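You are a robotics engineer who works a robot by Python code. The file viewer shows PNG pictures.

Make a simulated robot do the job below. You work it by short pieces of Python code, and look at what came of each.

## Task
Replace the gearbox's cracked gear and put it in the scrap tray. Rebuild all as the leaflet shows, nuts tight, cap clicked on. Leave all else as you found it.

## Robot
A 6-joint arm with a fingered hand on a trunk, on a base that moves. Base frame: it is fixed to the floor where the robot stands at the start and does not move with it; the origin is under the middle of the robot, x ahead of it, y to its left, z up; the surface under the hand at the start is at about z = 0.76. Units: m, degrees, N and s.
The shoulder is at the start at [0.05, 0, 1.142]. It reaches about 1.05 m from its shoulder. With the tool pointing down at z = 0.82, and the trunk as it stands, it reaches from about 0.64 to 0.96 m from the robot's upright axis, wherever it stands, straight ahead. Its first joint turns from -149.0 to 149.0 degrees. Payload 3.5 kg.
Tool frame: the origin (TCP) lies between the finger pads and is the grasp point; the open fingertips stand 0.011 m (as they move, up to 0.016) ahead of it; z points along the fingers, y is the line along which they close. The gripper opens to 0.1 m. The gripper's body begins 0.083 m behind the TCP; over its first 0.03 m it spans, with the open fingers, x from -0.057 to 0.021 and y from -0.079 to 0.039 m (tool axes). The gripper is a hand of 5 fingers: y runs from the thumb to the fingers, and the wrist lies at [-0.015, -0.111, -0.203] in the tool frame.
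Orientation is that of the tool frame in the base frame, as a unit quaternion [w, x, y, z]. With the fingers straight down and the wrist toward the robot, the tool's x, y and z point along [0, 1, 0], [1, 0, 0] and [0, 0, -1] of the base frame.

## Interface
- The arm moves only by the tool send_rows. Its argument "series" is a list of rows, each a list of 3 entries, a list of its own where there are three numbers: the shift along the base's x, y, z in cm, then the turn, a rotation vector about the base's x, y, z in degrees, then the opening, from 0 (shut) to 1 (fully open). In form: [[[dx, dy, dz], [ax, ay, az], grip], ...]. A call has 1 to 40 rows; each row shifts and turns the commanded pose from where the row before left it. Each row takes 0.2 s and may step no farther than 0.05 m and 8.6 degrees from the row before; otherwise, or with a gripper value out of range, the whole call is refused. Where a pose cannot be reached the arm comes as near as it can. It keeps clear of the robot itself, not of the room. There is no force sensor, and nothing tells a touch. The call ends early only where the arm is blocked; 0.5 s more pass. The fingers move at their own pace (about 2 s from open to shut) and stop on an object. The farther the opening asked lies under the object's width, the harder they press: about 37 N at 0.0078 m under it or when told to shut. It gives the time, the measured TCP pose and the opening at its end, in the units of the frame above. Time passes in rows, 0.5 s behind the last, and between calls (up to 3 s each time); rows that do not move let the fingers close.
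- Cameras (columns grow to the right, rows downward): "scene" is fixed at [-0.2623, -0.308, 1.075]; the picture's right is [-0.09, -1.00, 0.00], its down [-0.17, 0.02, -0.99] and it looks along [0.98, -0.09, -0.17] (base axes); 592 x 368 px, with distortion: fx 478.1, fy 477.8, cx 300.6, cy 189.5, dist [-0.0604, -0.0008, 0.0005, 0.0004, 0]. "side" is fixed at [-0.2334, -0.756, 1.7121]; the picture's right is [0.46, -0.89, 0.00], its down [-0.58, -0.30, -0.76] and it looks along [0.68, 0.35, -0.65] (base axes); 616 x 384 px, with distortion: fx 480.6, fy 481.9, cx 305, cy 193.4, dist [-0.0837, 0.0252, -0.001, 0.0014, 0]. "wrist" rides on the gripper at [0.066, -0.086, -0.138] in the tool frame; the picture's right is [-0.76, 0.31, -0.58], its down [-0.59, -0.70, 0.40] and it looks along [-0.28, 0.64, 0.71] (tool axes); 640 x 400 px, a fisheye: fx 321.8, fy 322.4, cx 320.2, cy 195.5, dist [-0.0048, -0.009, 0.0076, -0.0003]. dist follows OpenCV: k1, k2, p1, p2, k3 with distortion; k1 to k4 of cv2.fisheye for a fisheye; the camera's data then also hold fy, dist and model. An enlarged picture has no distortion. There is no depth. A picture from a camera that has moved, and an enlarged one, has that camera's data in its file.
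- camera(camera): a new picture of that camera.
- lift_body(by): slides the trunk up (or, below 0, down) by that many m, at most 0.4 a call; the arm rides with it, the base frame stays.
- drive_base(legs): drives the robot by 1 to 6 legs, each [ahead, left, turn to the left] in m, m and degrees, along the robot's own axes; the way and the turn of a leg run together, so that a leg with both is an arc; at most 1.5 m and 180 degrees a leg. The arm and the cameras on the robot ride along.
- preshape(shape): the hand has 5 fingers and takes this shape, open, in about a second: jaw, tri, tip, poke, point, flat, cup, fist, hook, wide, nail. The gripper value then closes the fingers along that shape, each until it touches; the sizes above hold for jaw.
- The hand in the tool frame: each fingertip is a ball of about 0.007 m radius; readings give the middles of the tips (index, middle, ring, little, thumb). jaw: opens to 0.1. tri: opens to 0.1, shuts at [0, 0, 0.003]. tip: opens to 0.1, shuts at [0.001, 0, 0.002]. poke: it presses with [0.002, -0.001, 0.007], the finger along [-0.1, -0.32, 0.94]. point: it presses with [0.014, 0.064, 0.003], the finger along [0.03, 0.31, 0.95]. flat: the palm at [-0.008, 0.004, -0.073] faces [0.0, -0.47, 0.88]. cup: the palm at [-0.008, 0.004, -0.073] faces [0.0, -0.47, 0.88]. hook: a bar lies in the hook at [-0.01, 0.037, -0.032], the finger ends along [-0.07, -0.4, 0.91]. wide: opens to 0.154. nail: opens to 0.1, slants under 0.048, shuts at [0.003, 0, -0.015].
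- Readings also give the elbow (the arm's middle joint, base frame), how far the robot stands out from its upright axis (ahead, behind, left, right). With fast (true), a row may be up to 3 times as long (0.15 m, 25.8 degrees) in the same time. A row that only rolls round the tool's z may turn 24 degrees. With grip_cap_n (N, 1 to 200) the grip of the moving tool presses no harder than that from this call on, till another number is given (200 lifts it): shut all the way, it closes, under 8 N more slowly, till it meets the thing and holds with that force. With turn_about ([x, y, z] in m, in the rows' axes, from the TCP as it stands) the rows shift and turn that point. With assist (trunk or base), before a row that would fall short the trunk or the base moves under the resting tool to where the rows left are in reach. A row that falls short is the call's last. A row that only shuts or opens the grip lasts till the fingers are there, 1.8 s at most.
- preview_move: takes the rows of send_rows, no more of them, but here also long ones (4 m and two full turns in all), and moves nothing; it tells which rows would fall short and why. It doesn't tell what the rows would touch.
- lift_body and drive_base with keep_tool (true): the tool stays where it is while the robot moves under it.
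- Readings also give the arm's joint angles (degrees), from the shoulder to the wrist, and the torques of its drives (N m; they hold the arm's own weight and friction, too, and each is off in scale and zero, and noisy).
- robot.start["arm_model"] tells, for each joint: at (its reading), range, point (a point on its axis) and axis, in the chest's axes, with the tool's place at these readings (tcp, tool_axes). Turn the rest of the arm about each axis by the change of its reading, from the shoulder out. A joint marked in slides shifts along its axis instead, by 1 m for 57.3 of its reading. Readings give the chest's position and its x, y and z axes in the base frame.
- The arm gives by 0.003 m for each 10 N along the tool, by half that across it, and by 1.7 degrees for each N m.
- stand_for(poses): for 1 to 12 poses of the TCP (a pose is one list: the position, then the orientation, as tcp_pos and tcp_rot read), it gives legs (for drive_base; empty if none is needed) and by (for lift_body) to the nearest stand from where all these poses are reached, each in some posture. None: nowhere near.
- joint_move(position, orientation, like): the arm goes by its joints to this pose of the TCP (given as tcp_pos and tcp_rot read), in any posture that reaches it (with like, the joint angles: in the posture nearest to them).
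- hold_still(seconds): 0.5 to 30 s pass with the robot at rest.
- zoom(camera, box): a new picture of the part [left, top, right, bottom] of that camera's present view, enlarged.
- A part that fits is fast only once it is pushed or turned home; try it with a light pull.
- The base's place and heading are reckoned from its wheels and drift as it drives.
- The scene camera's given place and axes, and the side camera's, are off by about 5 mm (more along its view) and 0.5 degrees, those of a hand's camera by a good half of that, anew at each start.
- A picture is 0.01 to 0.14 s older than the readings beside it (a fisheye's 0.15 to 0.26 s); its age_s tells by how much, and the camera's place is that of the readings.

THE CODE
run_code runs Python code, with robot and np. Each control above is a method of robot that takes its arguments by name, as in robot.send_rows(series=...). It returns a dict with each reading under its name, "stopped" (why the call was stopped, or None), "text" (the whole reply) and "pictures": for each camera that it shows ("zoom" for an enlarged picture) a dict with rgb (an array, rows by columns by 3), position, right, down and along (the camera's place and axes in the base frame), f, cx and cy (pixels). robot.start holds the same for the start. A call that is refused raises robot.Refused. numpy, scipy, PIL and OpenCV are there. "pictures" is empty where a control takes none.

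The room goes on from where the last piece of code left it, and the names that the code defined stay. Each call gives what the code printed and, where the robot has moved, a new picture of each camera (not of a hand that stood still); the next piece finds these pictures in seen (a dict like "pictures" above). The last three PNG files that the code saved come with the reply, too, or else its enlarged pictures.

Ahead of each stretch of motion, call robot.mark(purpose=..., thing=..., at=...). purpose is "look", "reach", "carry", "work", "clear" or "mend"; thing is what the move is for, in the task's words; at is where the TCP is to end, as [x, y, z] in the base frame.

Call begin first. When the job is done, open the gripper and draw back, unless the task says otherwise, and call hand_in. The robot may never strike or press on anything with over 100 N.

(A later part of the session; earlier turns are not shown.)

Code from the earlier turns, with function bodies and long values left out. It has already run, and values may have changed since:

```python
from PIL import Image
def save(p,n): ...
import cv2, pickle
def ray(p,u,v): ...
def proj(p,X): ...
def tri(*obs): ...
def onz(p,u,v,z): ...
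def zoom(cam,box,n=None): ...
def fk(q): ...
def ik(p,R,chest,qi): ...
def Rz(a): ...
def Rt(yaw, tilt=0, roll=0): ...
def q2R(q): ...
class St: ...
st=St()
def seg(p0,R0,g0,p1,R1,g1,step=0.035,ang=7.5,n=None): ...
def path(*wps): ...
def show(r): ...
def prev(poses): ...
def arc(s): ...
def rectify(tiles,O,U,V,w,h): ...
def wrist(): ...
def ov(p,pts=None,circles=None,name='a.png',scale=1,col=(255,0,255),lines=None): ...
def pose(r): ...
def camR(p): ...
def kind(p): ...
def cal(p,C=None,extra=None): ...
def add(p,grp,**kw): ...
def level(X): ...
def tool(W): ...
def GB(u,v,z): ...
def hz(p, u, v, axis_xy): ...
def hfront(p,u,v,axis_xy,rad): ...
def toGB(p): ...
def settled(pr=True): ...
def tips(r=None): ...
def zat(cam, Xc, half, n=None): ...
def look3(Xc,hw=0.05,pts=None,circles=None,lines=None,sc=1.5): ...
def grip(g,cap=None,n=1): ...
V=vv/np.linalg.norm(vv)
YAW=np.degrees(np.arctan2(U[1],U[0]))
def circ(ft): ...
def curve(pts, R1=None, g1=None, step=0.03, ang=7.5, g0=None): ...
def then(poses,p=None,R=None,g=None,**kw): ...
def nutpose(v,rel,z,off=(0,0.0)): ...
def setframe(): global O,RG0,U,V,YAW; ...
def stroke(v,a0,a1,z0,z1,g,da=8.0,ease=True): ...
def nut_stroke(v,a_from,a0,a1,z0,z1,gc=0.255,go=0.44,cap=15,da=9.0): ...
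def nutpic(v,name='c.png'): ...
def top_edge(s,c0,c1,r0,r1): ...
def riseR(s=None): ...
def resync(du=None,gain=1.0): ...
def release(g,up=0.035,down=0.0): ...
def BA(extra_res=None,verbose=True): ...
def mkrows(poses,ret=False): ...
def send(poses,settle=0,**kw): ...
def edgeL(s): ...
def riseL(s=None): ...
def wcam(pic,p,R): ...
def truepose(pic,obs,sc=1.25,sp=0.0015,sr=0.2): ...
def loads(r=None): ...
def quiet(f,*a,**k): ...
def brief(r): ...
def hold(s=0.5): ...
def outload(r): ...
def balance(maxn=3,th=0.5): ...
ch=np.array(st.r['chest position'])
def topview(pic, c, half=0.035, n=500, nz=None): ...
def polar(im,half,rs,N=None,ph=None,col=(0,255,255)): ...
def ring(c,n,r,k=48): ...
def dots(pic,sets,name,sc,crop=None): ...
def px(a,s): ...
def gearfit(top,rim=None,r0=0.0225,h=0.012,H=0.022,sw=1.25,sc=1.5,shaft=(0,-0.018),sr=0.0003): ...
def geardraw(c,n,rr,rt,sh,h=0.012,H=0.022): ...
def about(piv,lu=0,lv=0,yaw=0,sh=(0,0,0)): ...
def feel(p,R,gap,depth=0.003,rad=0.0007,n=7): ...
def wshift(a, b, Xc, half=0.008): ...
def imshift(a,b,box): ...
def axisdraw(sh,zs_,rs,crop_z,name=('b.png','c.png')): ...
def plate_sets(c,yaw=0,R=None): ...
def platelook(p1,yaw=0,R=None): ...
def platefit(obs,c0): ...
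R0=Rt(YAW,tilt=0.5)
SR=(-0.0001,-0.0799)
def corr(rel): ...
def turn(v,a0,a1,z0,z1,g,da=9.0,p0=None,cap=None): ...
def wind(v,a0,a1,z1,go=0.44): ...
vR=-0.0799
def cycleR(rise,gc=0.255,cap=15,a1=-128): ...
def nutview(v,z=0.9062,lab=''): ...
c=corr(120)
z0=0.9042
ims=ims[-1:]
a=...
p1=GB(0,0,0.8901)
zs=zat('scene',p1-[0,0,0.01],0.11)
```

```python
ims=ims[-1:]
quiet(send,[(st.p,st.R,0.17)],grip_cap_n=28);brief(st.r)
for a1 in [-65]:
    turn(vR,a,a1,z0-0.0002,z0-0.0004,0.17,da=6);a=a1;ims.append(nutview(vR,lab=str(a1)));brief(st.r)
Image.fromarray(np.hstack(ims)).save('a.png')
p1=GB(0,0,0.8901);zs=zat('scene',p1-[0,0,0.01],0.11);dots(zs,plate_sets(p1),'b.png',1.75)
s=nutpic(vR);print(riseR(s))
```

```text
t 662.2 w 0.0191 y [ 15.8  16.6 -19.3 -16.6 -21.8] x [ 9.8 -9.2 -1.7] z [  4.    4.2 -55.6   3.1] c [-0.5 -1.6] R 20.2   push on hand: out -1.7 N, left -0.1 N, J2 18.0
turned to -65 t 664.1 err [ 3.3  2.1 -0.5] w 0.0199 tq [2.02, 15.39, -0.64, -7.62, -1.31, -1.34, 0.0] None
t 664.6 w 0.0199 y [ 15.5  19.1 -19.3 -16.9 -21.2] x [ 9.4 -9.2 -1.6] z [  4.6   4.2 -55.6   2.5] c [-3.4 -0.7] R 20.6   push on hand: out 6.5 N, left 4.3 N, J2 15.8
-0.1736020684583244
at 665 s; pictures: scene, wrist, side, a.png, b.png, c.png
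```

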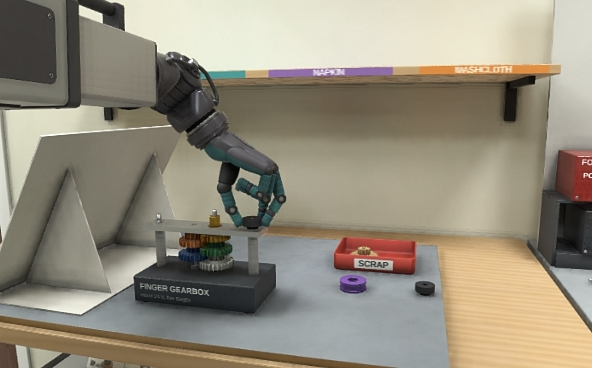

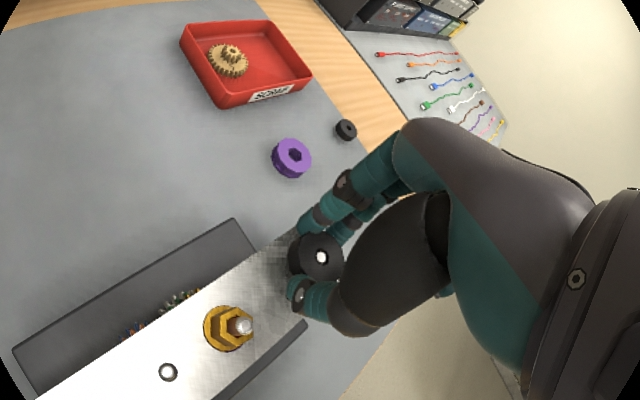

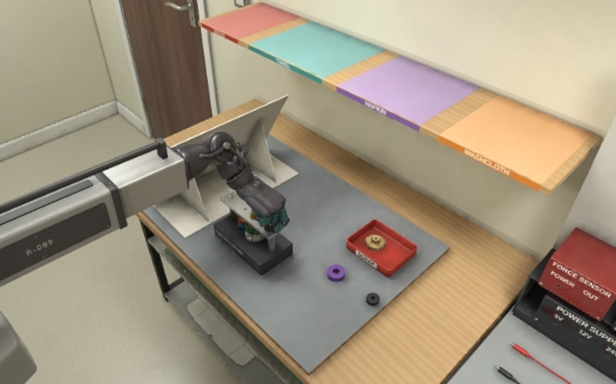

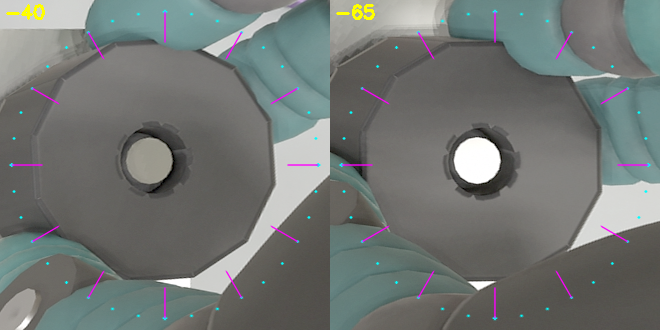

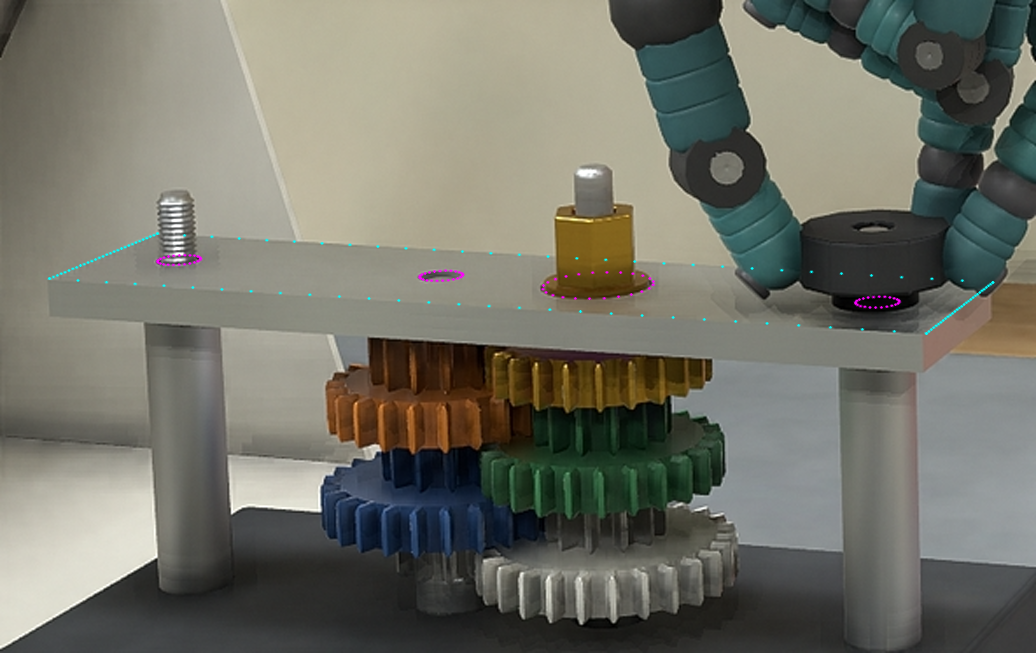

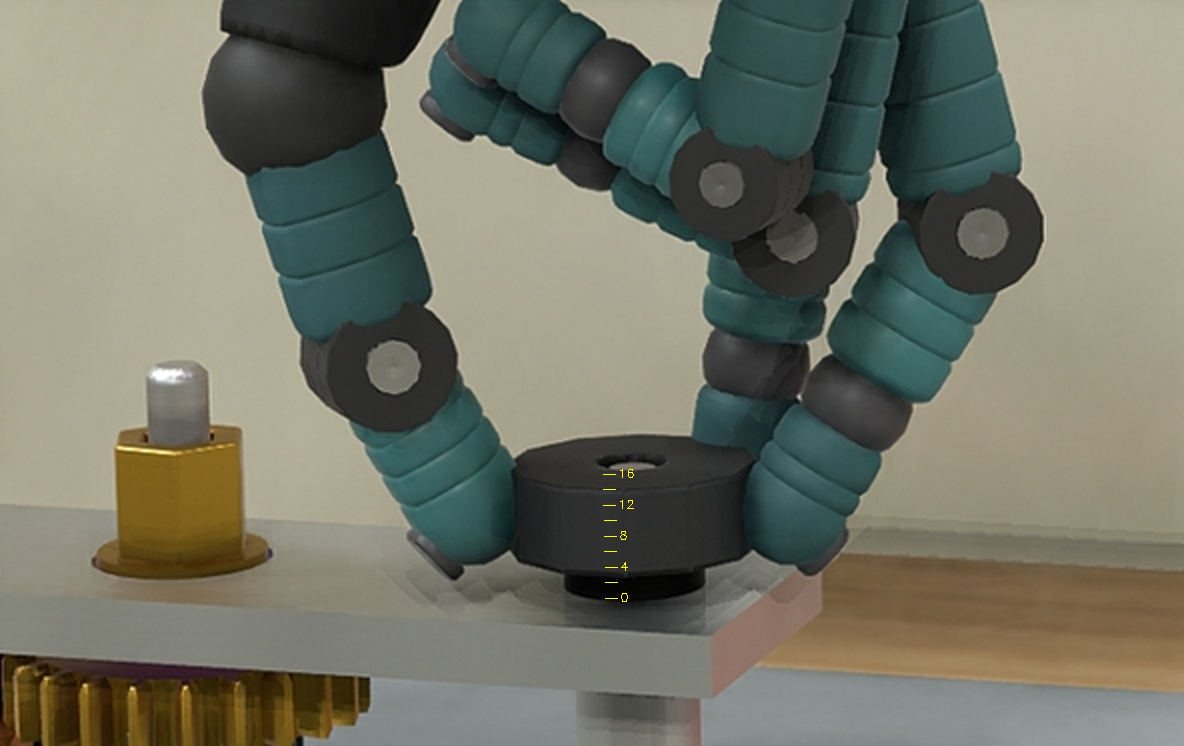

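```python
robot.mark(purpose='clear',thing='nut',at=list(np.r_[st.p[:2],0.93]))
quiet(send,[(st.p,st.R,0.44)],grip_cap_n=15)
u,v=0.0897,-0.3415;q=toGB(st.p)
robot.mark(purpose='reach',thing='nut',at=list(GB(u+0.0015,v,0.787)))
P=seg(st.p,st.R,0.44,GB(q[0],q[1],0.922),st.R,0.44,step=0.01)
p_=st.p.copy();st.p=P[-1][0]
P+=curve([GB(q[0],q[1]-0.005,0.94),GB(0.05,-0.23,0.935),GB(u+0.0015,v-0.0003,0.88),GB(u+0.0015,v-0.0003,0.808)],R1=R0,g1=0.44,step=0.035);st.p=p_
print(np.array([toGB(p[0]) for p in P]).round(3))
r=send(P);hold();settled()
st.zw=zat('wrist',GB(u,v,0.789),0.045);ov(st.zw,None,[(GB(u,v,0.789),0.004),(GB(u,v,0.789),0.016)],'a.png',1.25);pass
```

```text
[[ 0.001 -0.081  0.913]
 [ 0.001 -0.081  0.922]
 [ 0.002 -0.09   0.935]
 [ 0.009 -0.11   0.938]
 [ 0.018 -0.135  0.938]
 [ 0.027 -0.164  0.937]
 [ 0.038 -0.194  0.935]
 [ 0.049 -0.226  0.929]
 [ 0.06  -0.257  0.92 ]
 [ 0.071 -0.286  0.907]
 [ 0.08  -0.313  0.892]
 [ 0.088 -0.333  0.871]
 [ 0.091 -0.342  0.847]
 [ 0.091 -0.342  0.825]
 [ 0.091 -0.342  0.808]]
t 670.3 tcp [ 0.4697 -0.5794  0.8093] err mm [-0.8  1.8  1.3] rot err [-0.14  0.11 -0.35] w 0.044 stopped None
   q [48.5, 80.0, 0.0, 15.5, 23.0, -48.5, -39.6] tq [-0.75, 22.03, -0.64, -4.64, 0.32, 0.83, 0.09]
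settled GB [ 0.0907 -0.3406  0.8085] err(u,v,z) mm [-0.5  1.2  0.5] rot err [-0.06  0.21 -0.23]
at 671 s; pictures: scene, wrist, side, a.png
```

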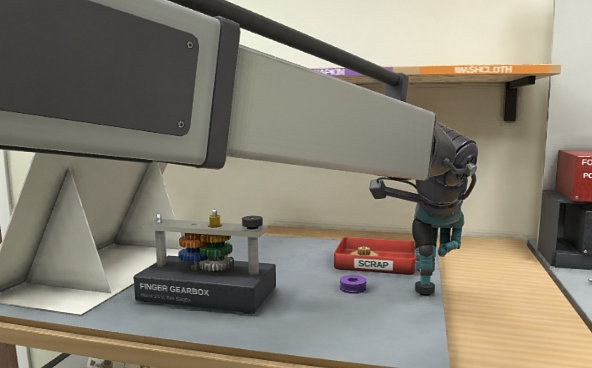

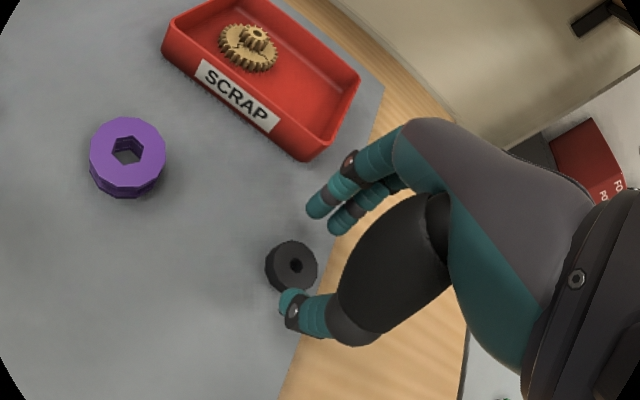

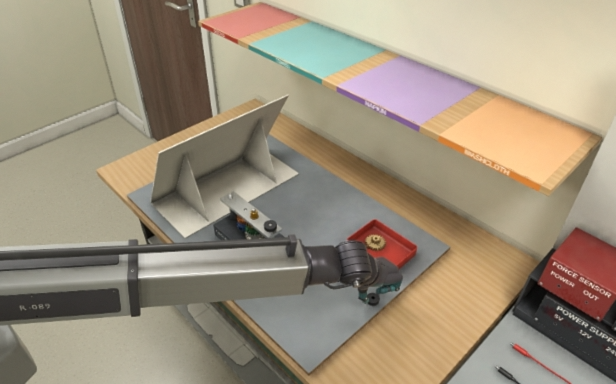

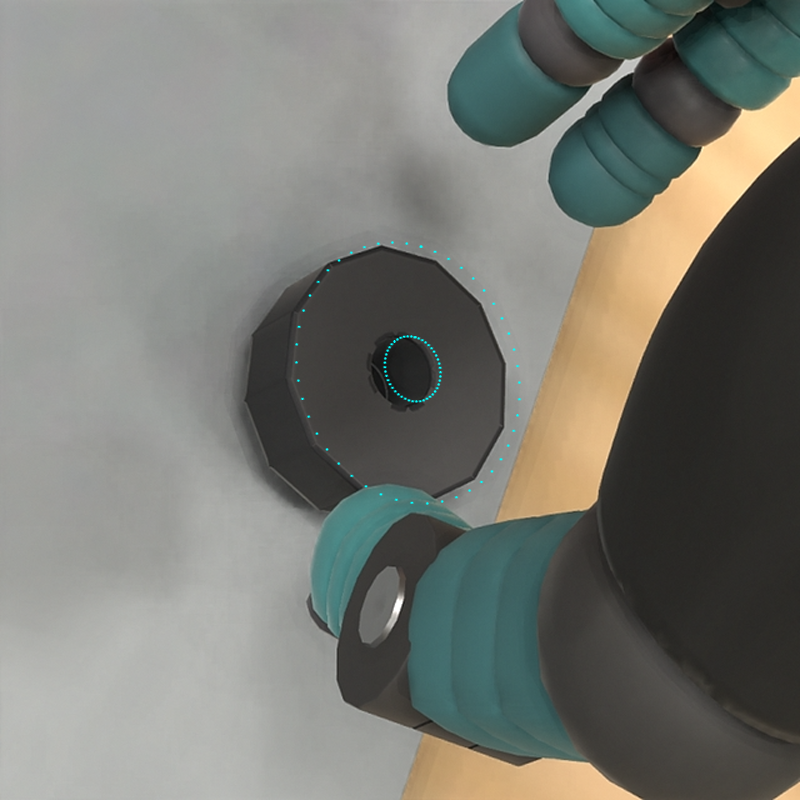

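```python
q=toGB(st.p);vL=0.0801
r=send(path(dict(p=GB(q[0]-0.0003,q[1],0.794),step=0.01),dict(p=GB(q[0]-0.0003,q[1],0.7868),step=0.004)))
r=quiet(grip,0.255,cap=15); brief(r)
robot.mark(purpose='carry',thing='nut',at=list(GB(0.0,vL,0.9085)))
r=send(path(dict(p=st.p+[0,0,0.02],step=0.01)));brief(r)
c=corr(134)
P=curve([GB(u,v,0.90),GB(0.05,-0.2,0.945),GB(0.004,0.04,0.947),GB(c[0],vL+c[1],0.938),GB(c[0],vL+c[1],0.9235)],R1=Rt(YAW+134),step=0.032,ang=7.5)
print(len(P));prev(P)
qq=st.r['joint angles']
for p_,R_,g_ in P[::2]:
    qq,_=ik(p_,R_,ch,qq);print(toGB(p_).round(3),qq.round(1))
```

```text
t 671.9 tcp [ 0.4715 -0.5796  0.7875] err mm [1.3 1.5 0.7] rot err [-0.14  0.11 -0.35] w 0.044 stopped None
   q [48.5, 78.3, 0.0, 15.7, 23.6, -47.0, -40.4] tq [-0.46, 21.97, -0.67, -5.58, 0.45, 0.85, 0.04]
t 673.4 w 0.0289 y [ 19.3  20.5 -18.3 -17.  -20. ] x [ 7.7 -9.5  0.9] z [  2.8   3.7 -46.1   1.3] c [-2.2  0.8] R 21.0   push on hand: out -0.0 N, left -0.2 N, J2 21.9
t 674.3 tcp [ 0.4721 -0.5791  0.807 ] err mm [1.9 2.  0.2] rot err [-0.14  0.11 -0.35] w 0.027 stopped None
   q [48.4, 79.9, 0.0, 15.5, 23.0, -48.4, -39.5] tq [-0.7, 21.5, -0.65, -4.39, 0.44, 0.78, -0.01]
t 674.3 w 0.027 y [ 19.3  19.3 -20.  -17.  -20.2] x [ 7.7 -9.3 -0.4] z [  2.8   4.  -53.8   2.4] c [-0.8  0.5] R 20.7   push on hand: out -0.2 N, left -0.1 N, J2 21.5
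23
every row is in reach
fingertips at the last pose, as now bent (base frame): [[0.51, -0.138, 0.92], [0.526, -0.131, 0.919], [0.554, -0.16, 0.977], [0.561, -0.154, 0.985], [0.534, -0.17, 0.921]]
[ 0.091 -0.342  0.82 ] [ 49.4  80.8   0.   15.7  25.6 -51.  -44.2]
[ 0.09  -0.342  0.854] [ 50.3  83.4   0.   16.1  29.3 -57.6 -53. ]
[ 0.086 -0.326  0.892] [ 50.4  86.3   0.   16.3  32.6 -65.7 -61.9]
[ 0.074 -0.286  0.917] [ 49.   88.2   0.   15.8  35.  -73.4 -70.6]
[ 0.061 -0.236  0.932] [ 46.5  89.3   0.   15.2  36.6 -80.9 -79.3]
[ 0.048 -0.181  0.94 ] [ 43.1  90.    0.   14.8  37.3 -88.1 -87.8]
[ 0.036 -0.125  0.945] [ 39.1  90.4   0.   14.6  37.1 -94.7 -95.9]
[ 0.025 -0.071  0.946] [  34.5   90.5    0.    14.6   36.1 -100.5 -103.6]
[ 0.016 -0.02   0.946] [  29.8   90.5    0.    14.7   34.5 -105.4 -110.7]
[0.007 0.026 0.945] [  25.3   90.5    0.    14.9   32.5 -109.4 -117.1]
[0.001 0.064 0.942] [  21.4   90.2    0.    15.3   30.6 -112.2 -122.6]
[-0.     0.081  0.924] [  19.3   88.8    0.    15.7   28.3 -113.5 -128.2]
at 674 s; pictures: scene, wrist, side
```

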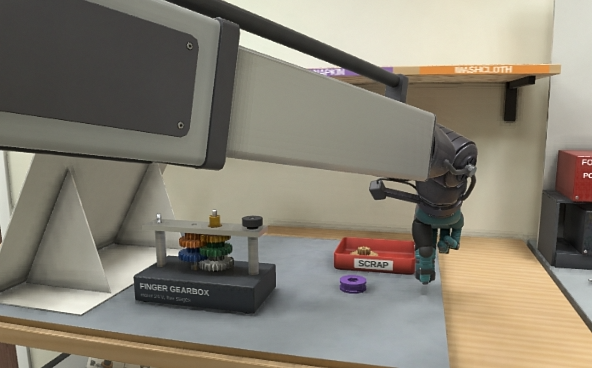

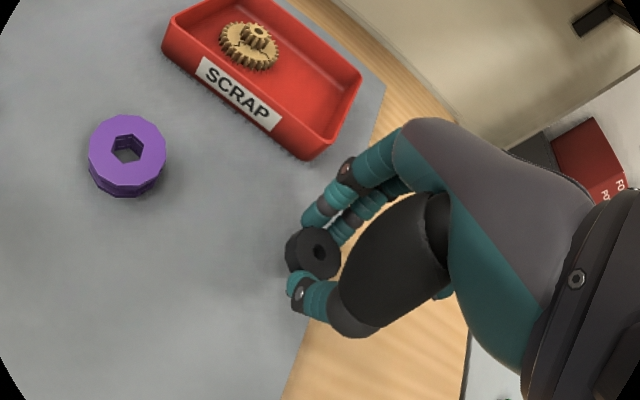

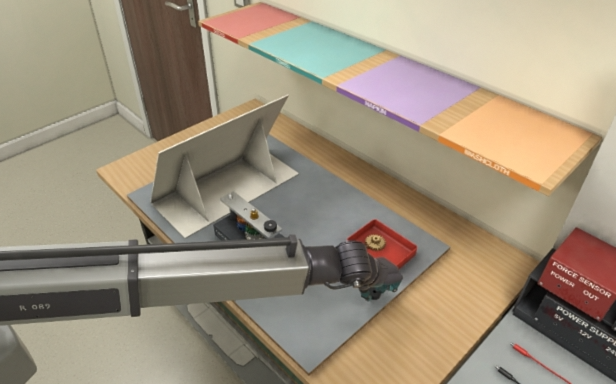

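```python
r=send(P);brief(r);hold();settled()
look3(GB(0,0.08,0.912),0.04)
SL=(-0.0001,0.0800)
axisdraw(SL,[0.903,0.895,0.9245,0.9142,0.9245,0.9085],[0.004,0.004,0.0158,0.0158,0.0042,0.009],0.913)
```

```text
t 679.4 tcp [ 0.5243 -0.1522  0.9234] err mm [-0.3  0.2 -0.1] rot err [ 0.11  0.02 -0.07] w 0.027 stopped None
   q [18.9, 88.8, 0.0, 15.7, 28.5, -113.5, -127.9] tq [-1.16, 21.44, -0.68, -0.28, 0.65, -0.27, 0.1]
t 679.4 w 0.027 y [ 18.6  19.1 -18.2 -17.4 -22. ] x [ 8.4 -8.   0.9] z [  2.7   4.3 -49.2   2.4] c [-0.4 -0.8] R 21.3   push on hand: out -0.1 N, left -0.8 N, J2 21.4
settled GB [0.0002 0.0803 0.924 ] err(u,v,z) mm [ 0.7 -0.2  0.5] rot err [ 0.02 -0.15 -0.03]
at 680 s; pictures: scene, wrist, side, a.png, b.png, c.png
```

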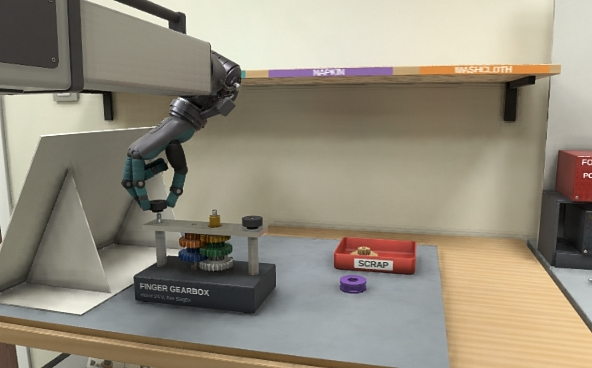

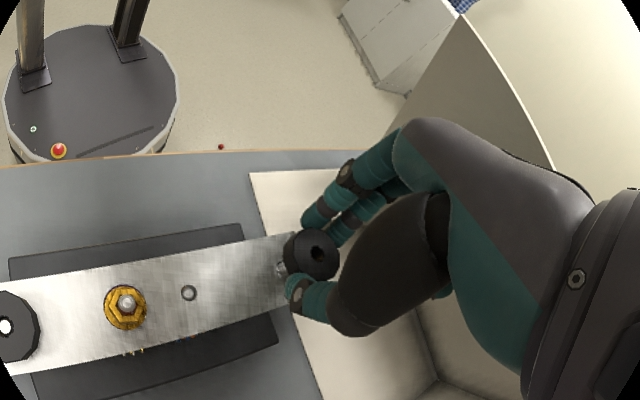

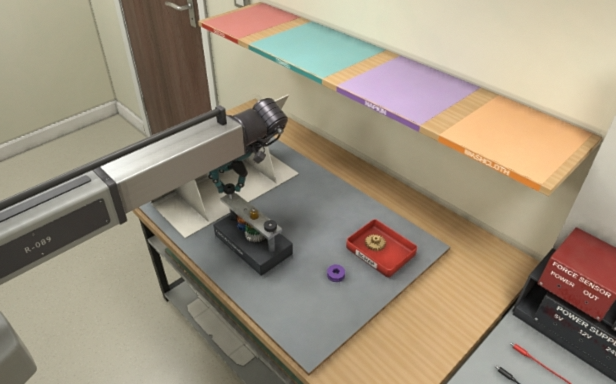

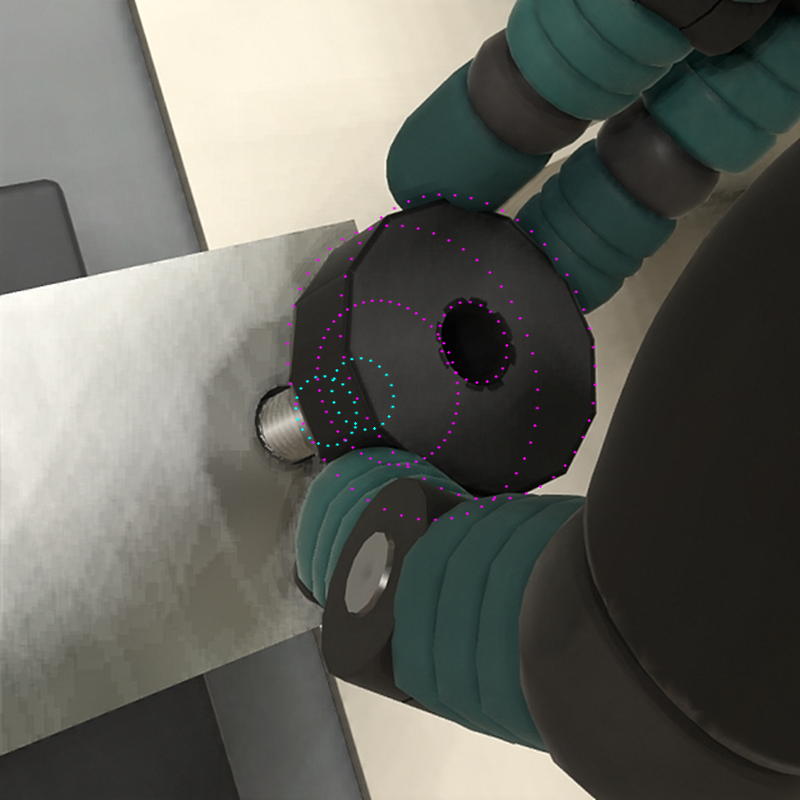

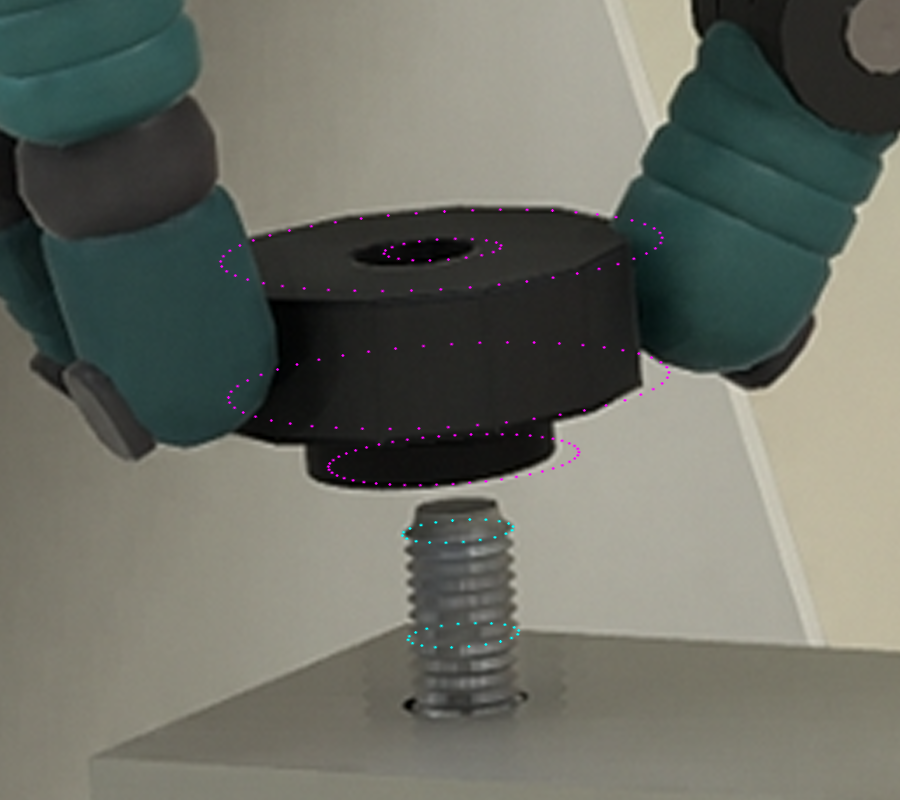

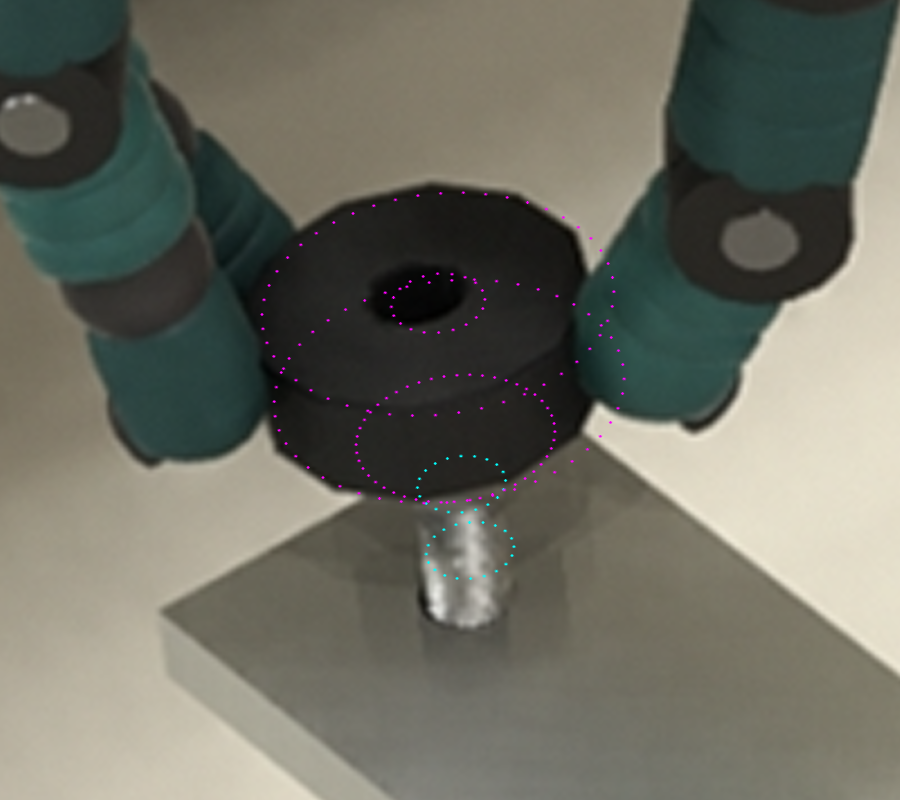

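```python
p,R=about(GB(0,0.082,0.9085),0,-1.0,0,(0,-0.0013,-0.0022))
r=send(path(dict(p=p,R=R,n=2)));hold();settled()
look3(GB(0,0.08,0.912),0.04)
SL=(-0.0008,0.0796)
axisdraw(SL,[0.903,0.895,0.9223,0.912,0.9223,0.9063],[0.004,0.004,0.0158,0.0158,0.0042,0.009],0.913)
```

```text
t 681.6 tcp [ 0.5252 -0.1531  0.9218] err mm [1.1 0.8 0.5] rot err [-0.03 -0.06 -0.19] w 0.0268 stopped None
   q [19.3, 88.5, 0.0, 15.8, 29.1, -113.5, -128.3] tq [-0.77, 20.76, -0.58, -0.85, 0.58, -0.31, 0.06]
settled GB [0.0021 0.0784 0.9206] err(u,v,z) mm [ 2.6 -0.6 -0.7] rot err [-0.05  0.05 -0.22]
at 682 s; pictures: scene, wrist, side, a.png, b.png, c.png
```

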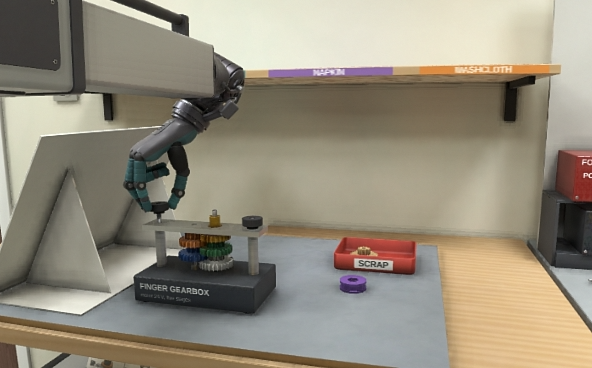

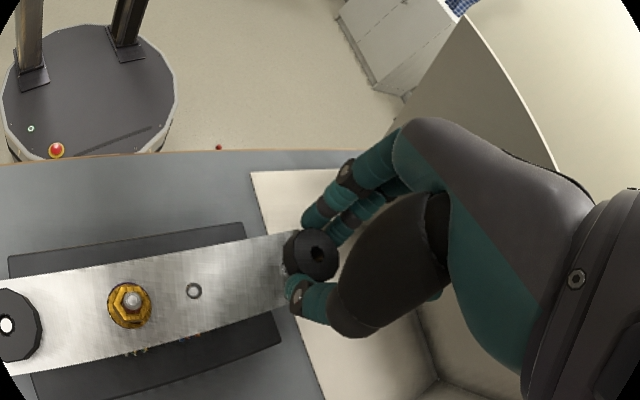

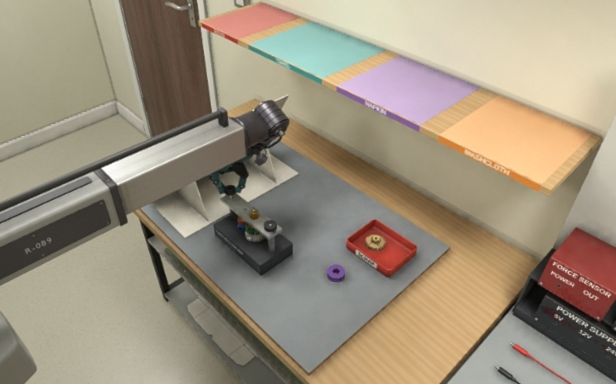

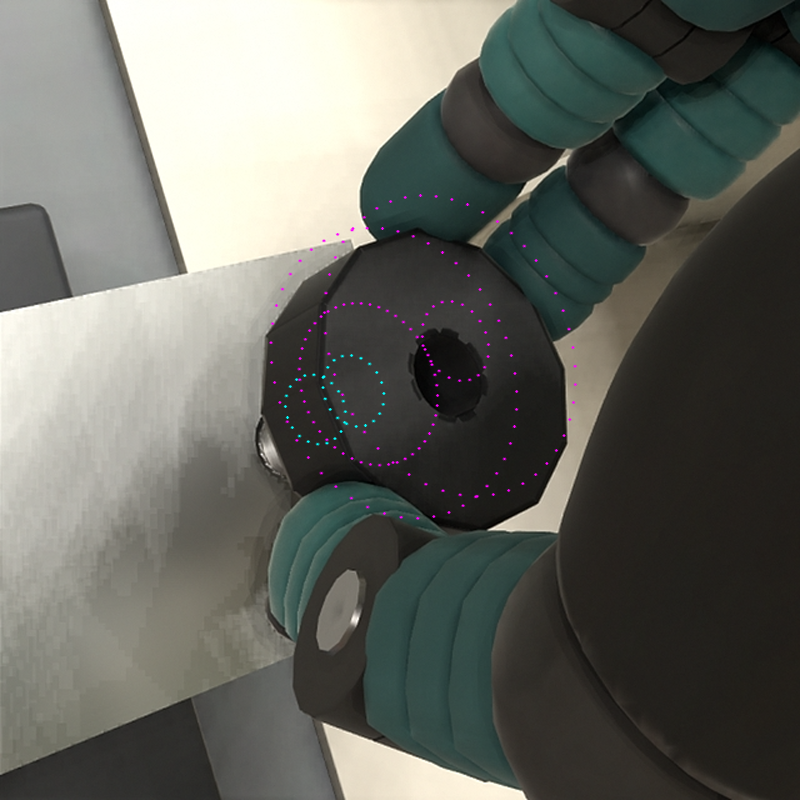

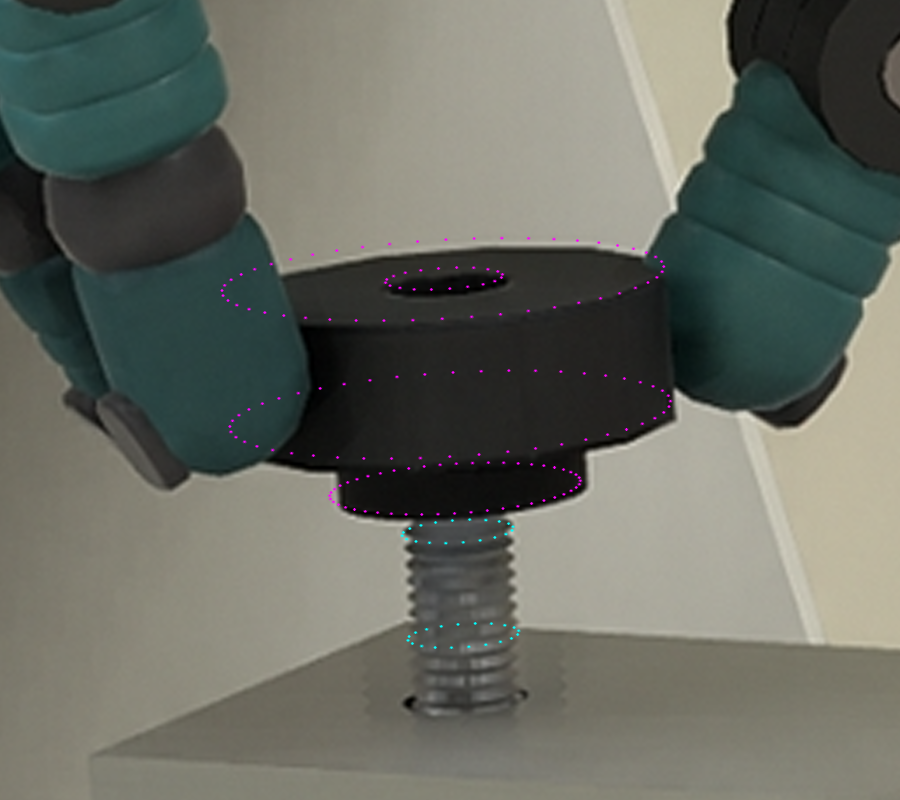

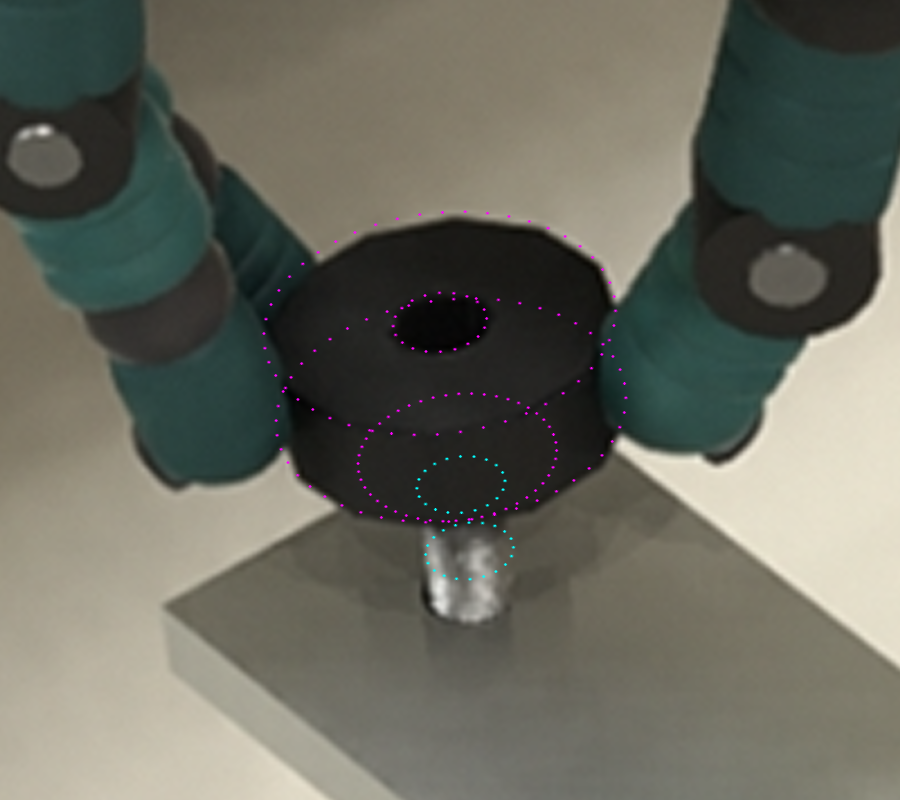

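```python
p=st.p+0.0003*V
r=quiet(send,feel(p,st.R,0.0007,depth=0.0036,rad=0.0005,n=6)[1:]);print(toGB(st.p),r['tcp_pos'][2],r['joint torques'])
if r['joint torques'][1]>19:
    r=quiet(send,path(dict(p=st.p-[0,0,0.0065],step=0.002)));print(toGB(st.p),r['tcp_pos'][2],r['joint torques'])
    for k in range(2):
        if r['joint torques'][1]<19.3: break
        r=quiet(send,[(st.p-[0,0,0.0012],st.R,st.g)]);print(toGB(st.p),r['tcp_pos'][2],r['joint torques'])
hold();settled()
look3(GB(0,0.08,0.903),0.04)
axisdraw(SL,[0.9112,0.9009,0.9112,0.8952],[0.0158,0.0158,0.0042,0.009],0.903)
```

```text
[-0.0004  0.0793  0.917 ] 0.9179 [-0.76, 20.93, -0.66, -0.43, 0.57, -0.35, 0.06]
[-0.0004  0.0793  0.9105] 0.9108 [-0.17, 20.08, -0.8, -1.5, 0.23, -0.41, 0.08]
[-0.0004  0.0793  0.9093] 0.9097 [-0.5, 18.34, -0.62, -2.21, 0.23, -0.28, 0.07]
settled GB [-0.0004  0.0782  0.9094] err(u,v,z) mm [ 0.  -1.1  0.1] rot err [-0.12 -0.   -0.11]
at 687 s; pictures: scene, wrist, side, a.png, b.png, c.png
```

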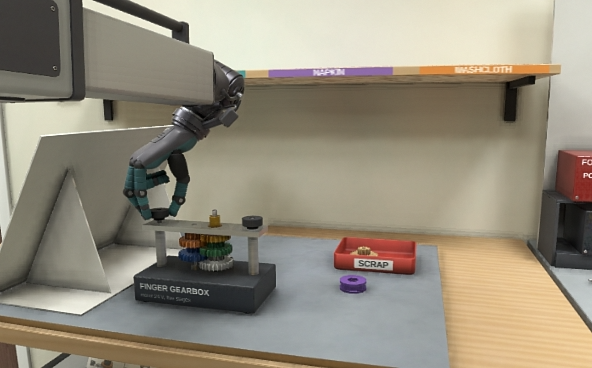

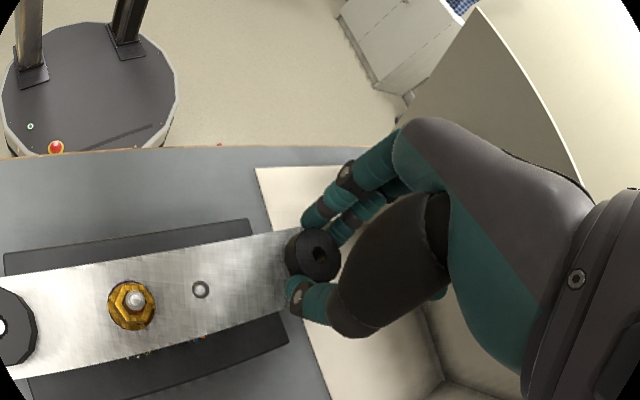

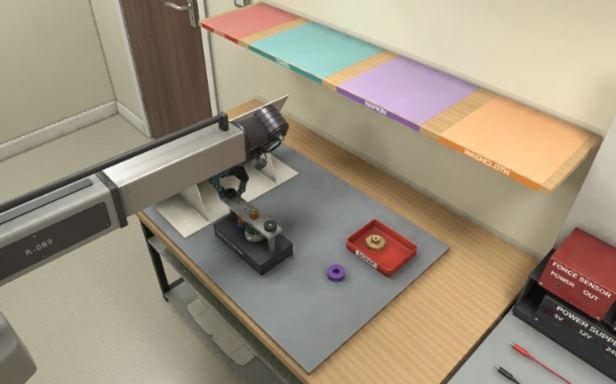

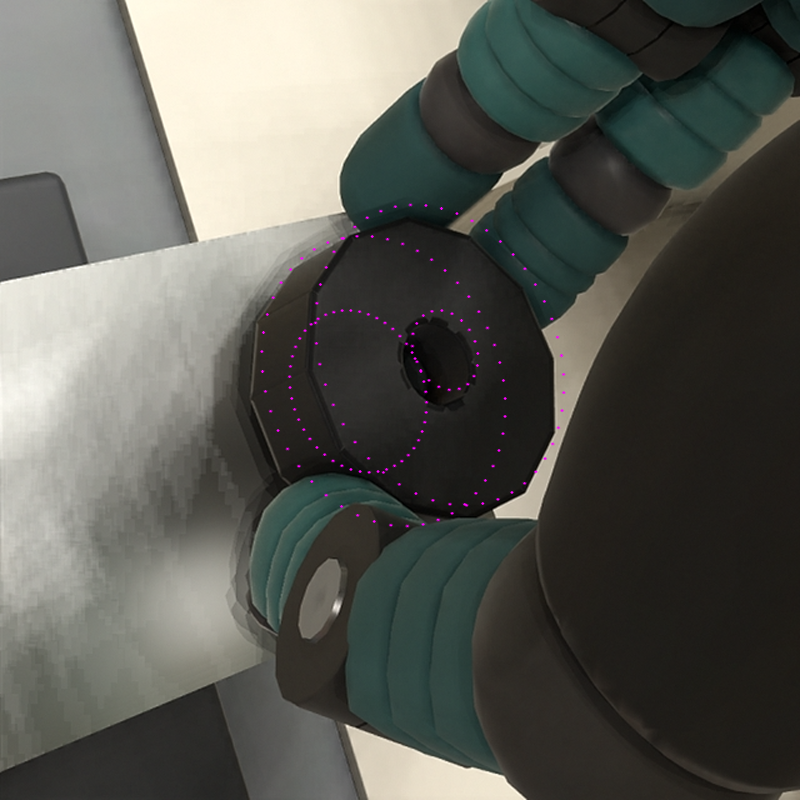

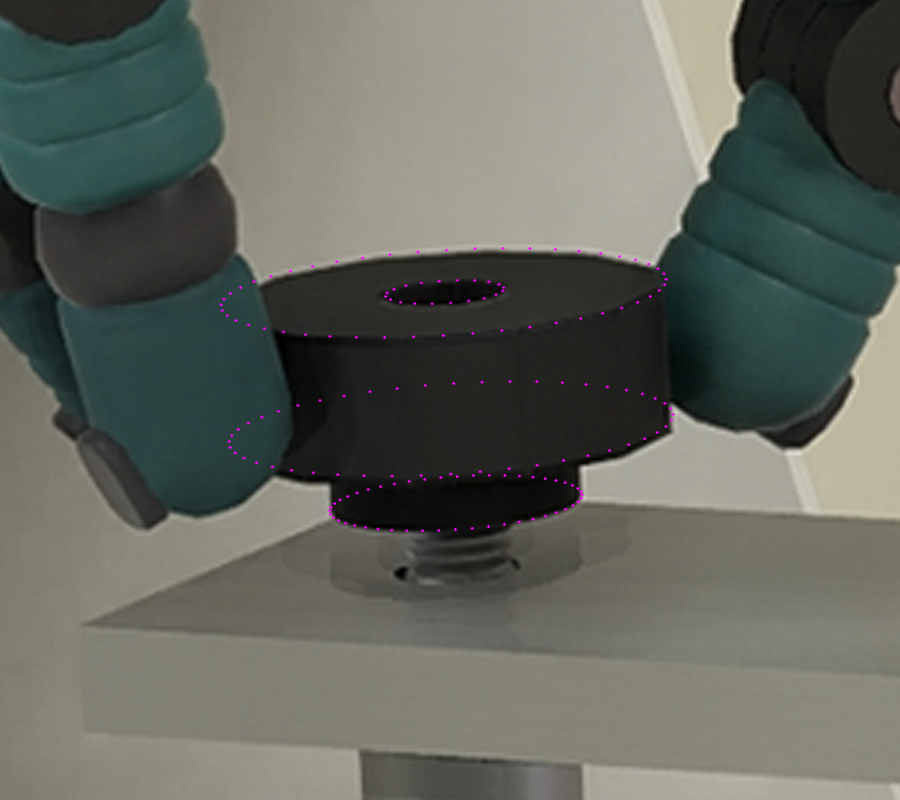

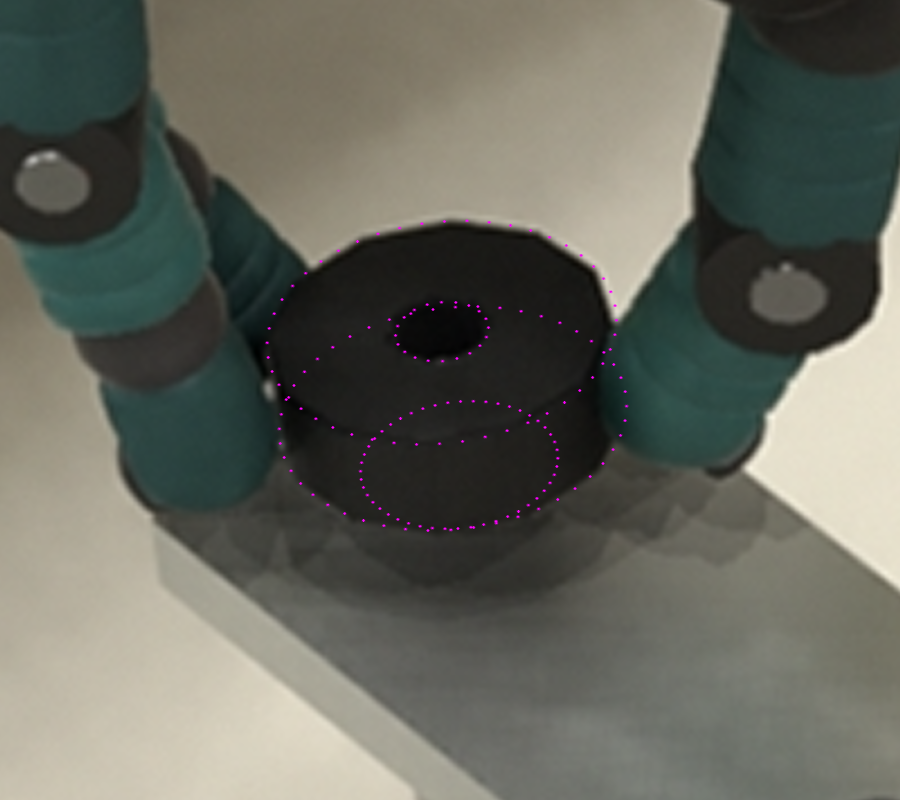

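```python
def corr(rel):
    a=np.radians(rel);return np.array([0.0004+0.0012*np.cos(a),-0.0004+0.0012*np.sin(a)+np.interp(rel,[0,139],[0,-0.001])])
robot.mark(purpose='work',thing='nut',at=list(GB(0,vL,0.9035)))
r=turn(vL,134,1,0.9090,0.9080,0.255,p0=st.p.copy())
r=wind(vL,1,139,0.9086)
s=nutpic(vL);rise=riseL(s);print('rise',rise)
def cycleL(rise,gc=0.255,cap=15):
    z0=0.9038+rise/1000+0.0002;z1=0.9038+max(0,rise-0.45)/1000-0.0003
    c=corr(139);p=GB(c[0],vL+c[1],z0)
    quiet(send,([(p,st.R,st.g)] if abs(p[2]-st.p[2])>0.0008 else [])+[(p,st.R,gc)],grip_cap_n=cap)
    turn(vL,139,1,z0,z1,gc)
    wind(vL,1,139,0.9038+max(0,rise-0.45)/1000+0.0002)
    s=nutpic(vL);rr=riseL(s);print('rise',round(rr,2));return rr
if rise<5.0:
  for k in range(4):
    r2=cycleL(rise)
    ok=rise-r2>0.2;rise=r2
    if not ok: break
```

```text
turned to 1 t 690.8 err [-0.4  0.6  0.6] w 0.0257 tq [-2.78, 17.41, -0.67, 0.13, 0.45, 1.14, 0.24] None
wound to 139 t 694.2 err [-0.2  0.4  0.8] tq [-1.12, 21.23, -0.75, -1.33, 0.45, -0.42, 0.05]
rise 4.451119325856089
turned to 1 t 699.8 err [ 1.4  0.9 -0.9] w 0.0247 tq [-1.82, 17.31, -0.74, 0.2, 0.11, 1.08, 0.17] None
wound to 139 t 703.3 err [ 0.6  1.4 -0.1] tq [-0.6, 20.84, -0.6, -1.05, 0.42, -0.46, 0.06]
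rise 3.96
turned to 1 t 708.8 err [ 0.3 -0.   1. ] w 0.0254 tq [-2.1, 17.9, -0.65, 0.24, 0.22, 1.26, 0.21] None
wound to 139 t 712.5 err [-0.4  1.7 -0.7] tq [-0.07, 20.45, -0.58, -0.83, 0.47, -0.39, 0.09]
rise 3.63
turned to 1 t 717.7 err [0.3 0.6 1.4] w 0.0237 tq [-1.34, 17.66, -0.64, 0.62, 0.15, 1.24, 0.09] None
wound to 139 t 721.1 err [0.8 1.3 0.5] tq [-1.02, 21.31, -0.62, -0.61, 0.46, -0.48, 0.1]
rise 3.16
turned to 1 t 726.9 err [0.  0.7 0.2] w 0.0257 tq [-1.31, 17.08, -0.6, 0.78, 0.03, 1.44, 0.09] None
wound to 139 t 730.4 err [0.1 2.1 0.1] tq [-1.09, 21.21, -0.67, -0.67, 0.42, -0.47, 0.09]
rise 2.79
at 730 s; pictures: scene, wrist, side, c.png
```

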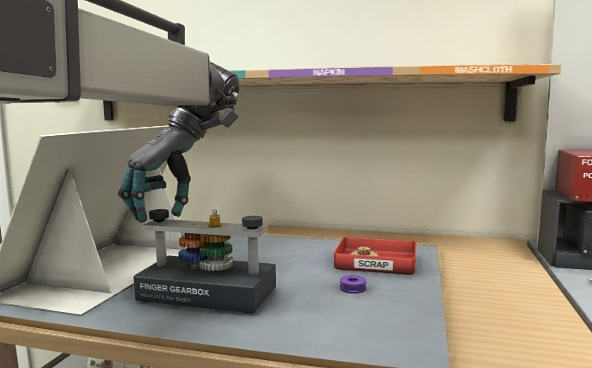

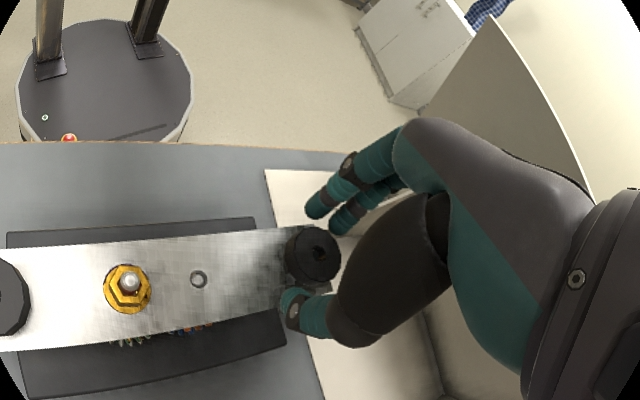

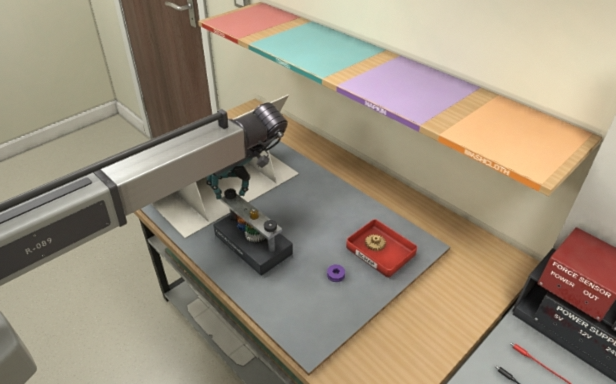

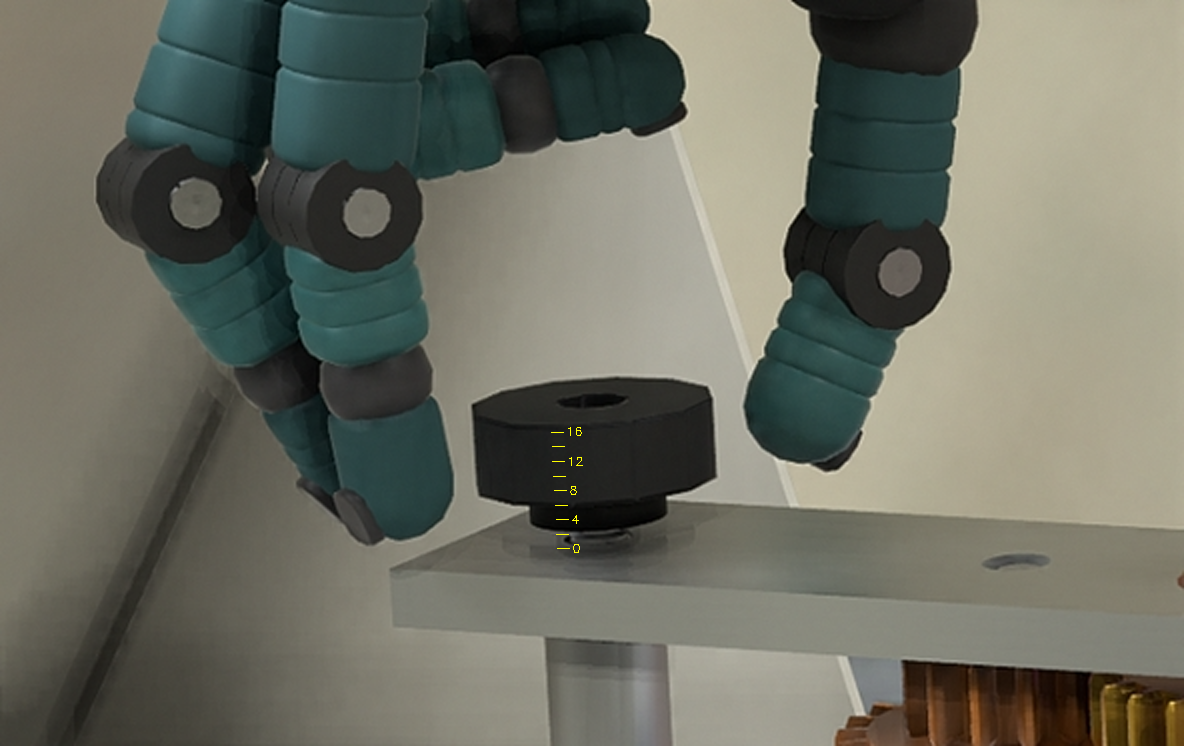

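```python
for k in range(7):
    if rise<0.35: break
    r2=cycleL(rise)
    ok=rise-r2>0.2;rise=r2
    if not ok: break
```

```text
turned to 1 t 736.7 err [ 0.5  1.6 -0.3] w 0.0251 tq [0.24, 15.72, -0.69, -3.29, -0.38, 0.52, -0.11] None
wound to 139 t 740.4 err [ 0.9 -1.2 -1.9] tq [-0.9, 20.82, -0.53, -0.7, 0.42, -0.46, 0.09]
rise 2.37
turned to 1 t 746.0 err [-0.6 -0.9 -0.1] w 0.0252 tq [-2.1, 18.38, -0.68, 1.07, 0.21, 1.77, 0.2] None
wound to 139 t 749.6 err [ 1.1  2.2 -1.3] tq [-1.19, 20.95, -0.74, -0.91, 0.45, -0.43, 0.09]
rise 1.96
turned to 1 t 755.5 err [ 0.4  1.3 -0.3] w 0.0277 tq [-1.54, 16.68, -0.66, 0.06, 0.01, 1.18, 0.06] None
wound to 139 t 759.7 err [ 1.6 -0.7 -0.2] tq [-0.62, 20.94, -0.57, -0.57, 0.49, -0.41, 0.07]
rise 1.51
turned to 1 t 765.1 err [0.3 1.5 0.7] w 0.0249 tq [-1.07, 16.67, -0.65, -0.86, 0.17, 1.24, 0.1] None
wound to 139 t 768.6 err [-0.8 -0.4 -0.4] tq [-1.08, 20.58, -0.63, -0.83, 0.5, -0.46, 0.11]
rise 1.11
turned to 1 t 773.9 err [-0.4 -0.2 -0. ] w 0.0238 tq [-0.38, 16.82, -0.72, -0.56, -0.13, 1.0, 0.0] None
wound to 139 t 777.4 err [0.  1.  1.3] tq [-1.26, 20.65, -0.56, -1.11, 0.55, -0.37, 0.08]
rise 0.7
turned to 1 t 783.0 err [-0.5  0.9  0.4] w 0.0234 tq [-1.0, 15.15, -0.67, -1.52, 0.04, 0.71, 0.01] None
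wound to 139 t 786.4 err [-0.3  1.3 -1.1] tq [-0.76, 21.42, -0.73, -1.03, 0.47, -0.44, 0.07]
rise 0.26
at 786 s; pictures: scene, wrist, side, c.png
```

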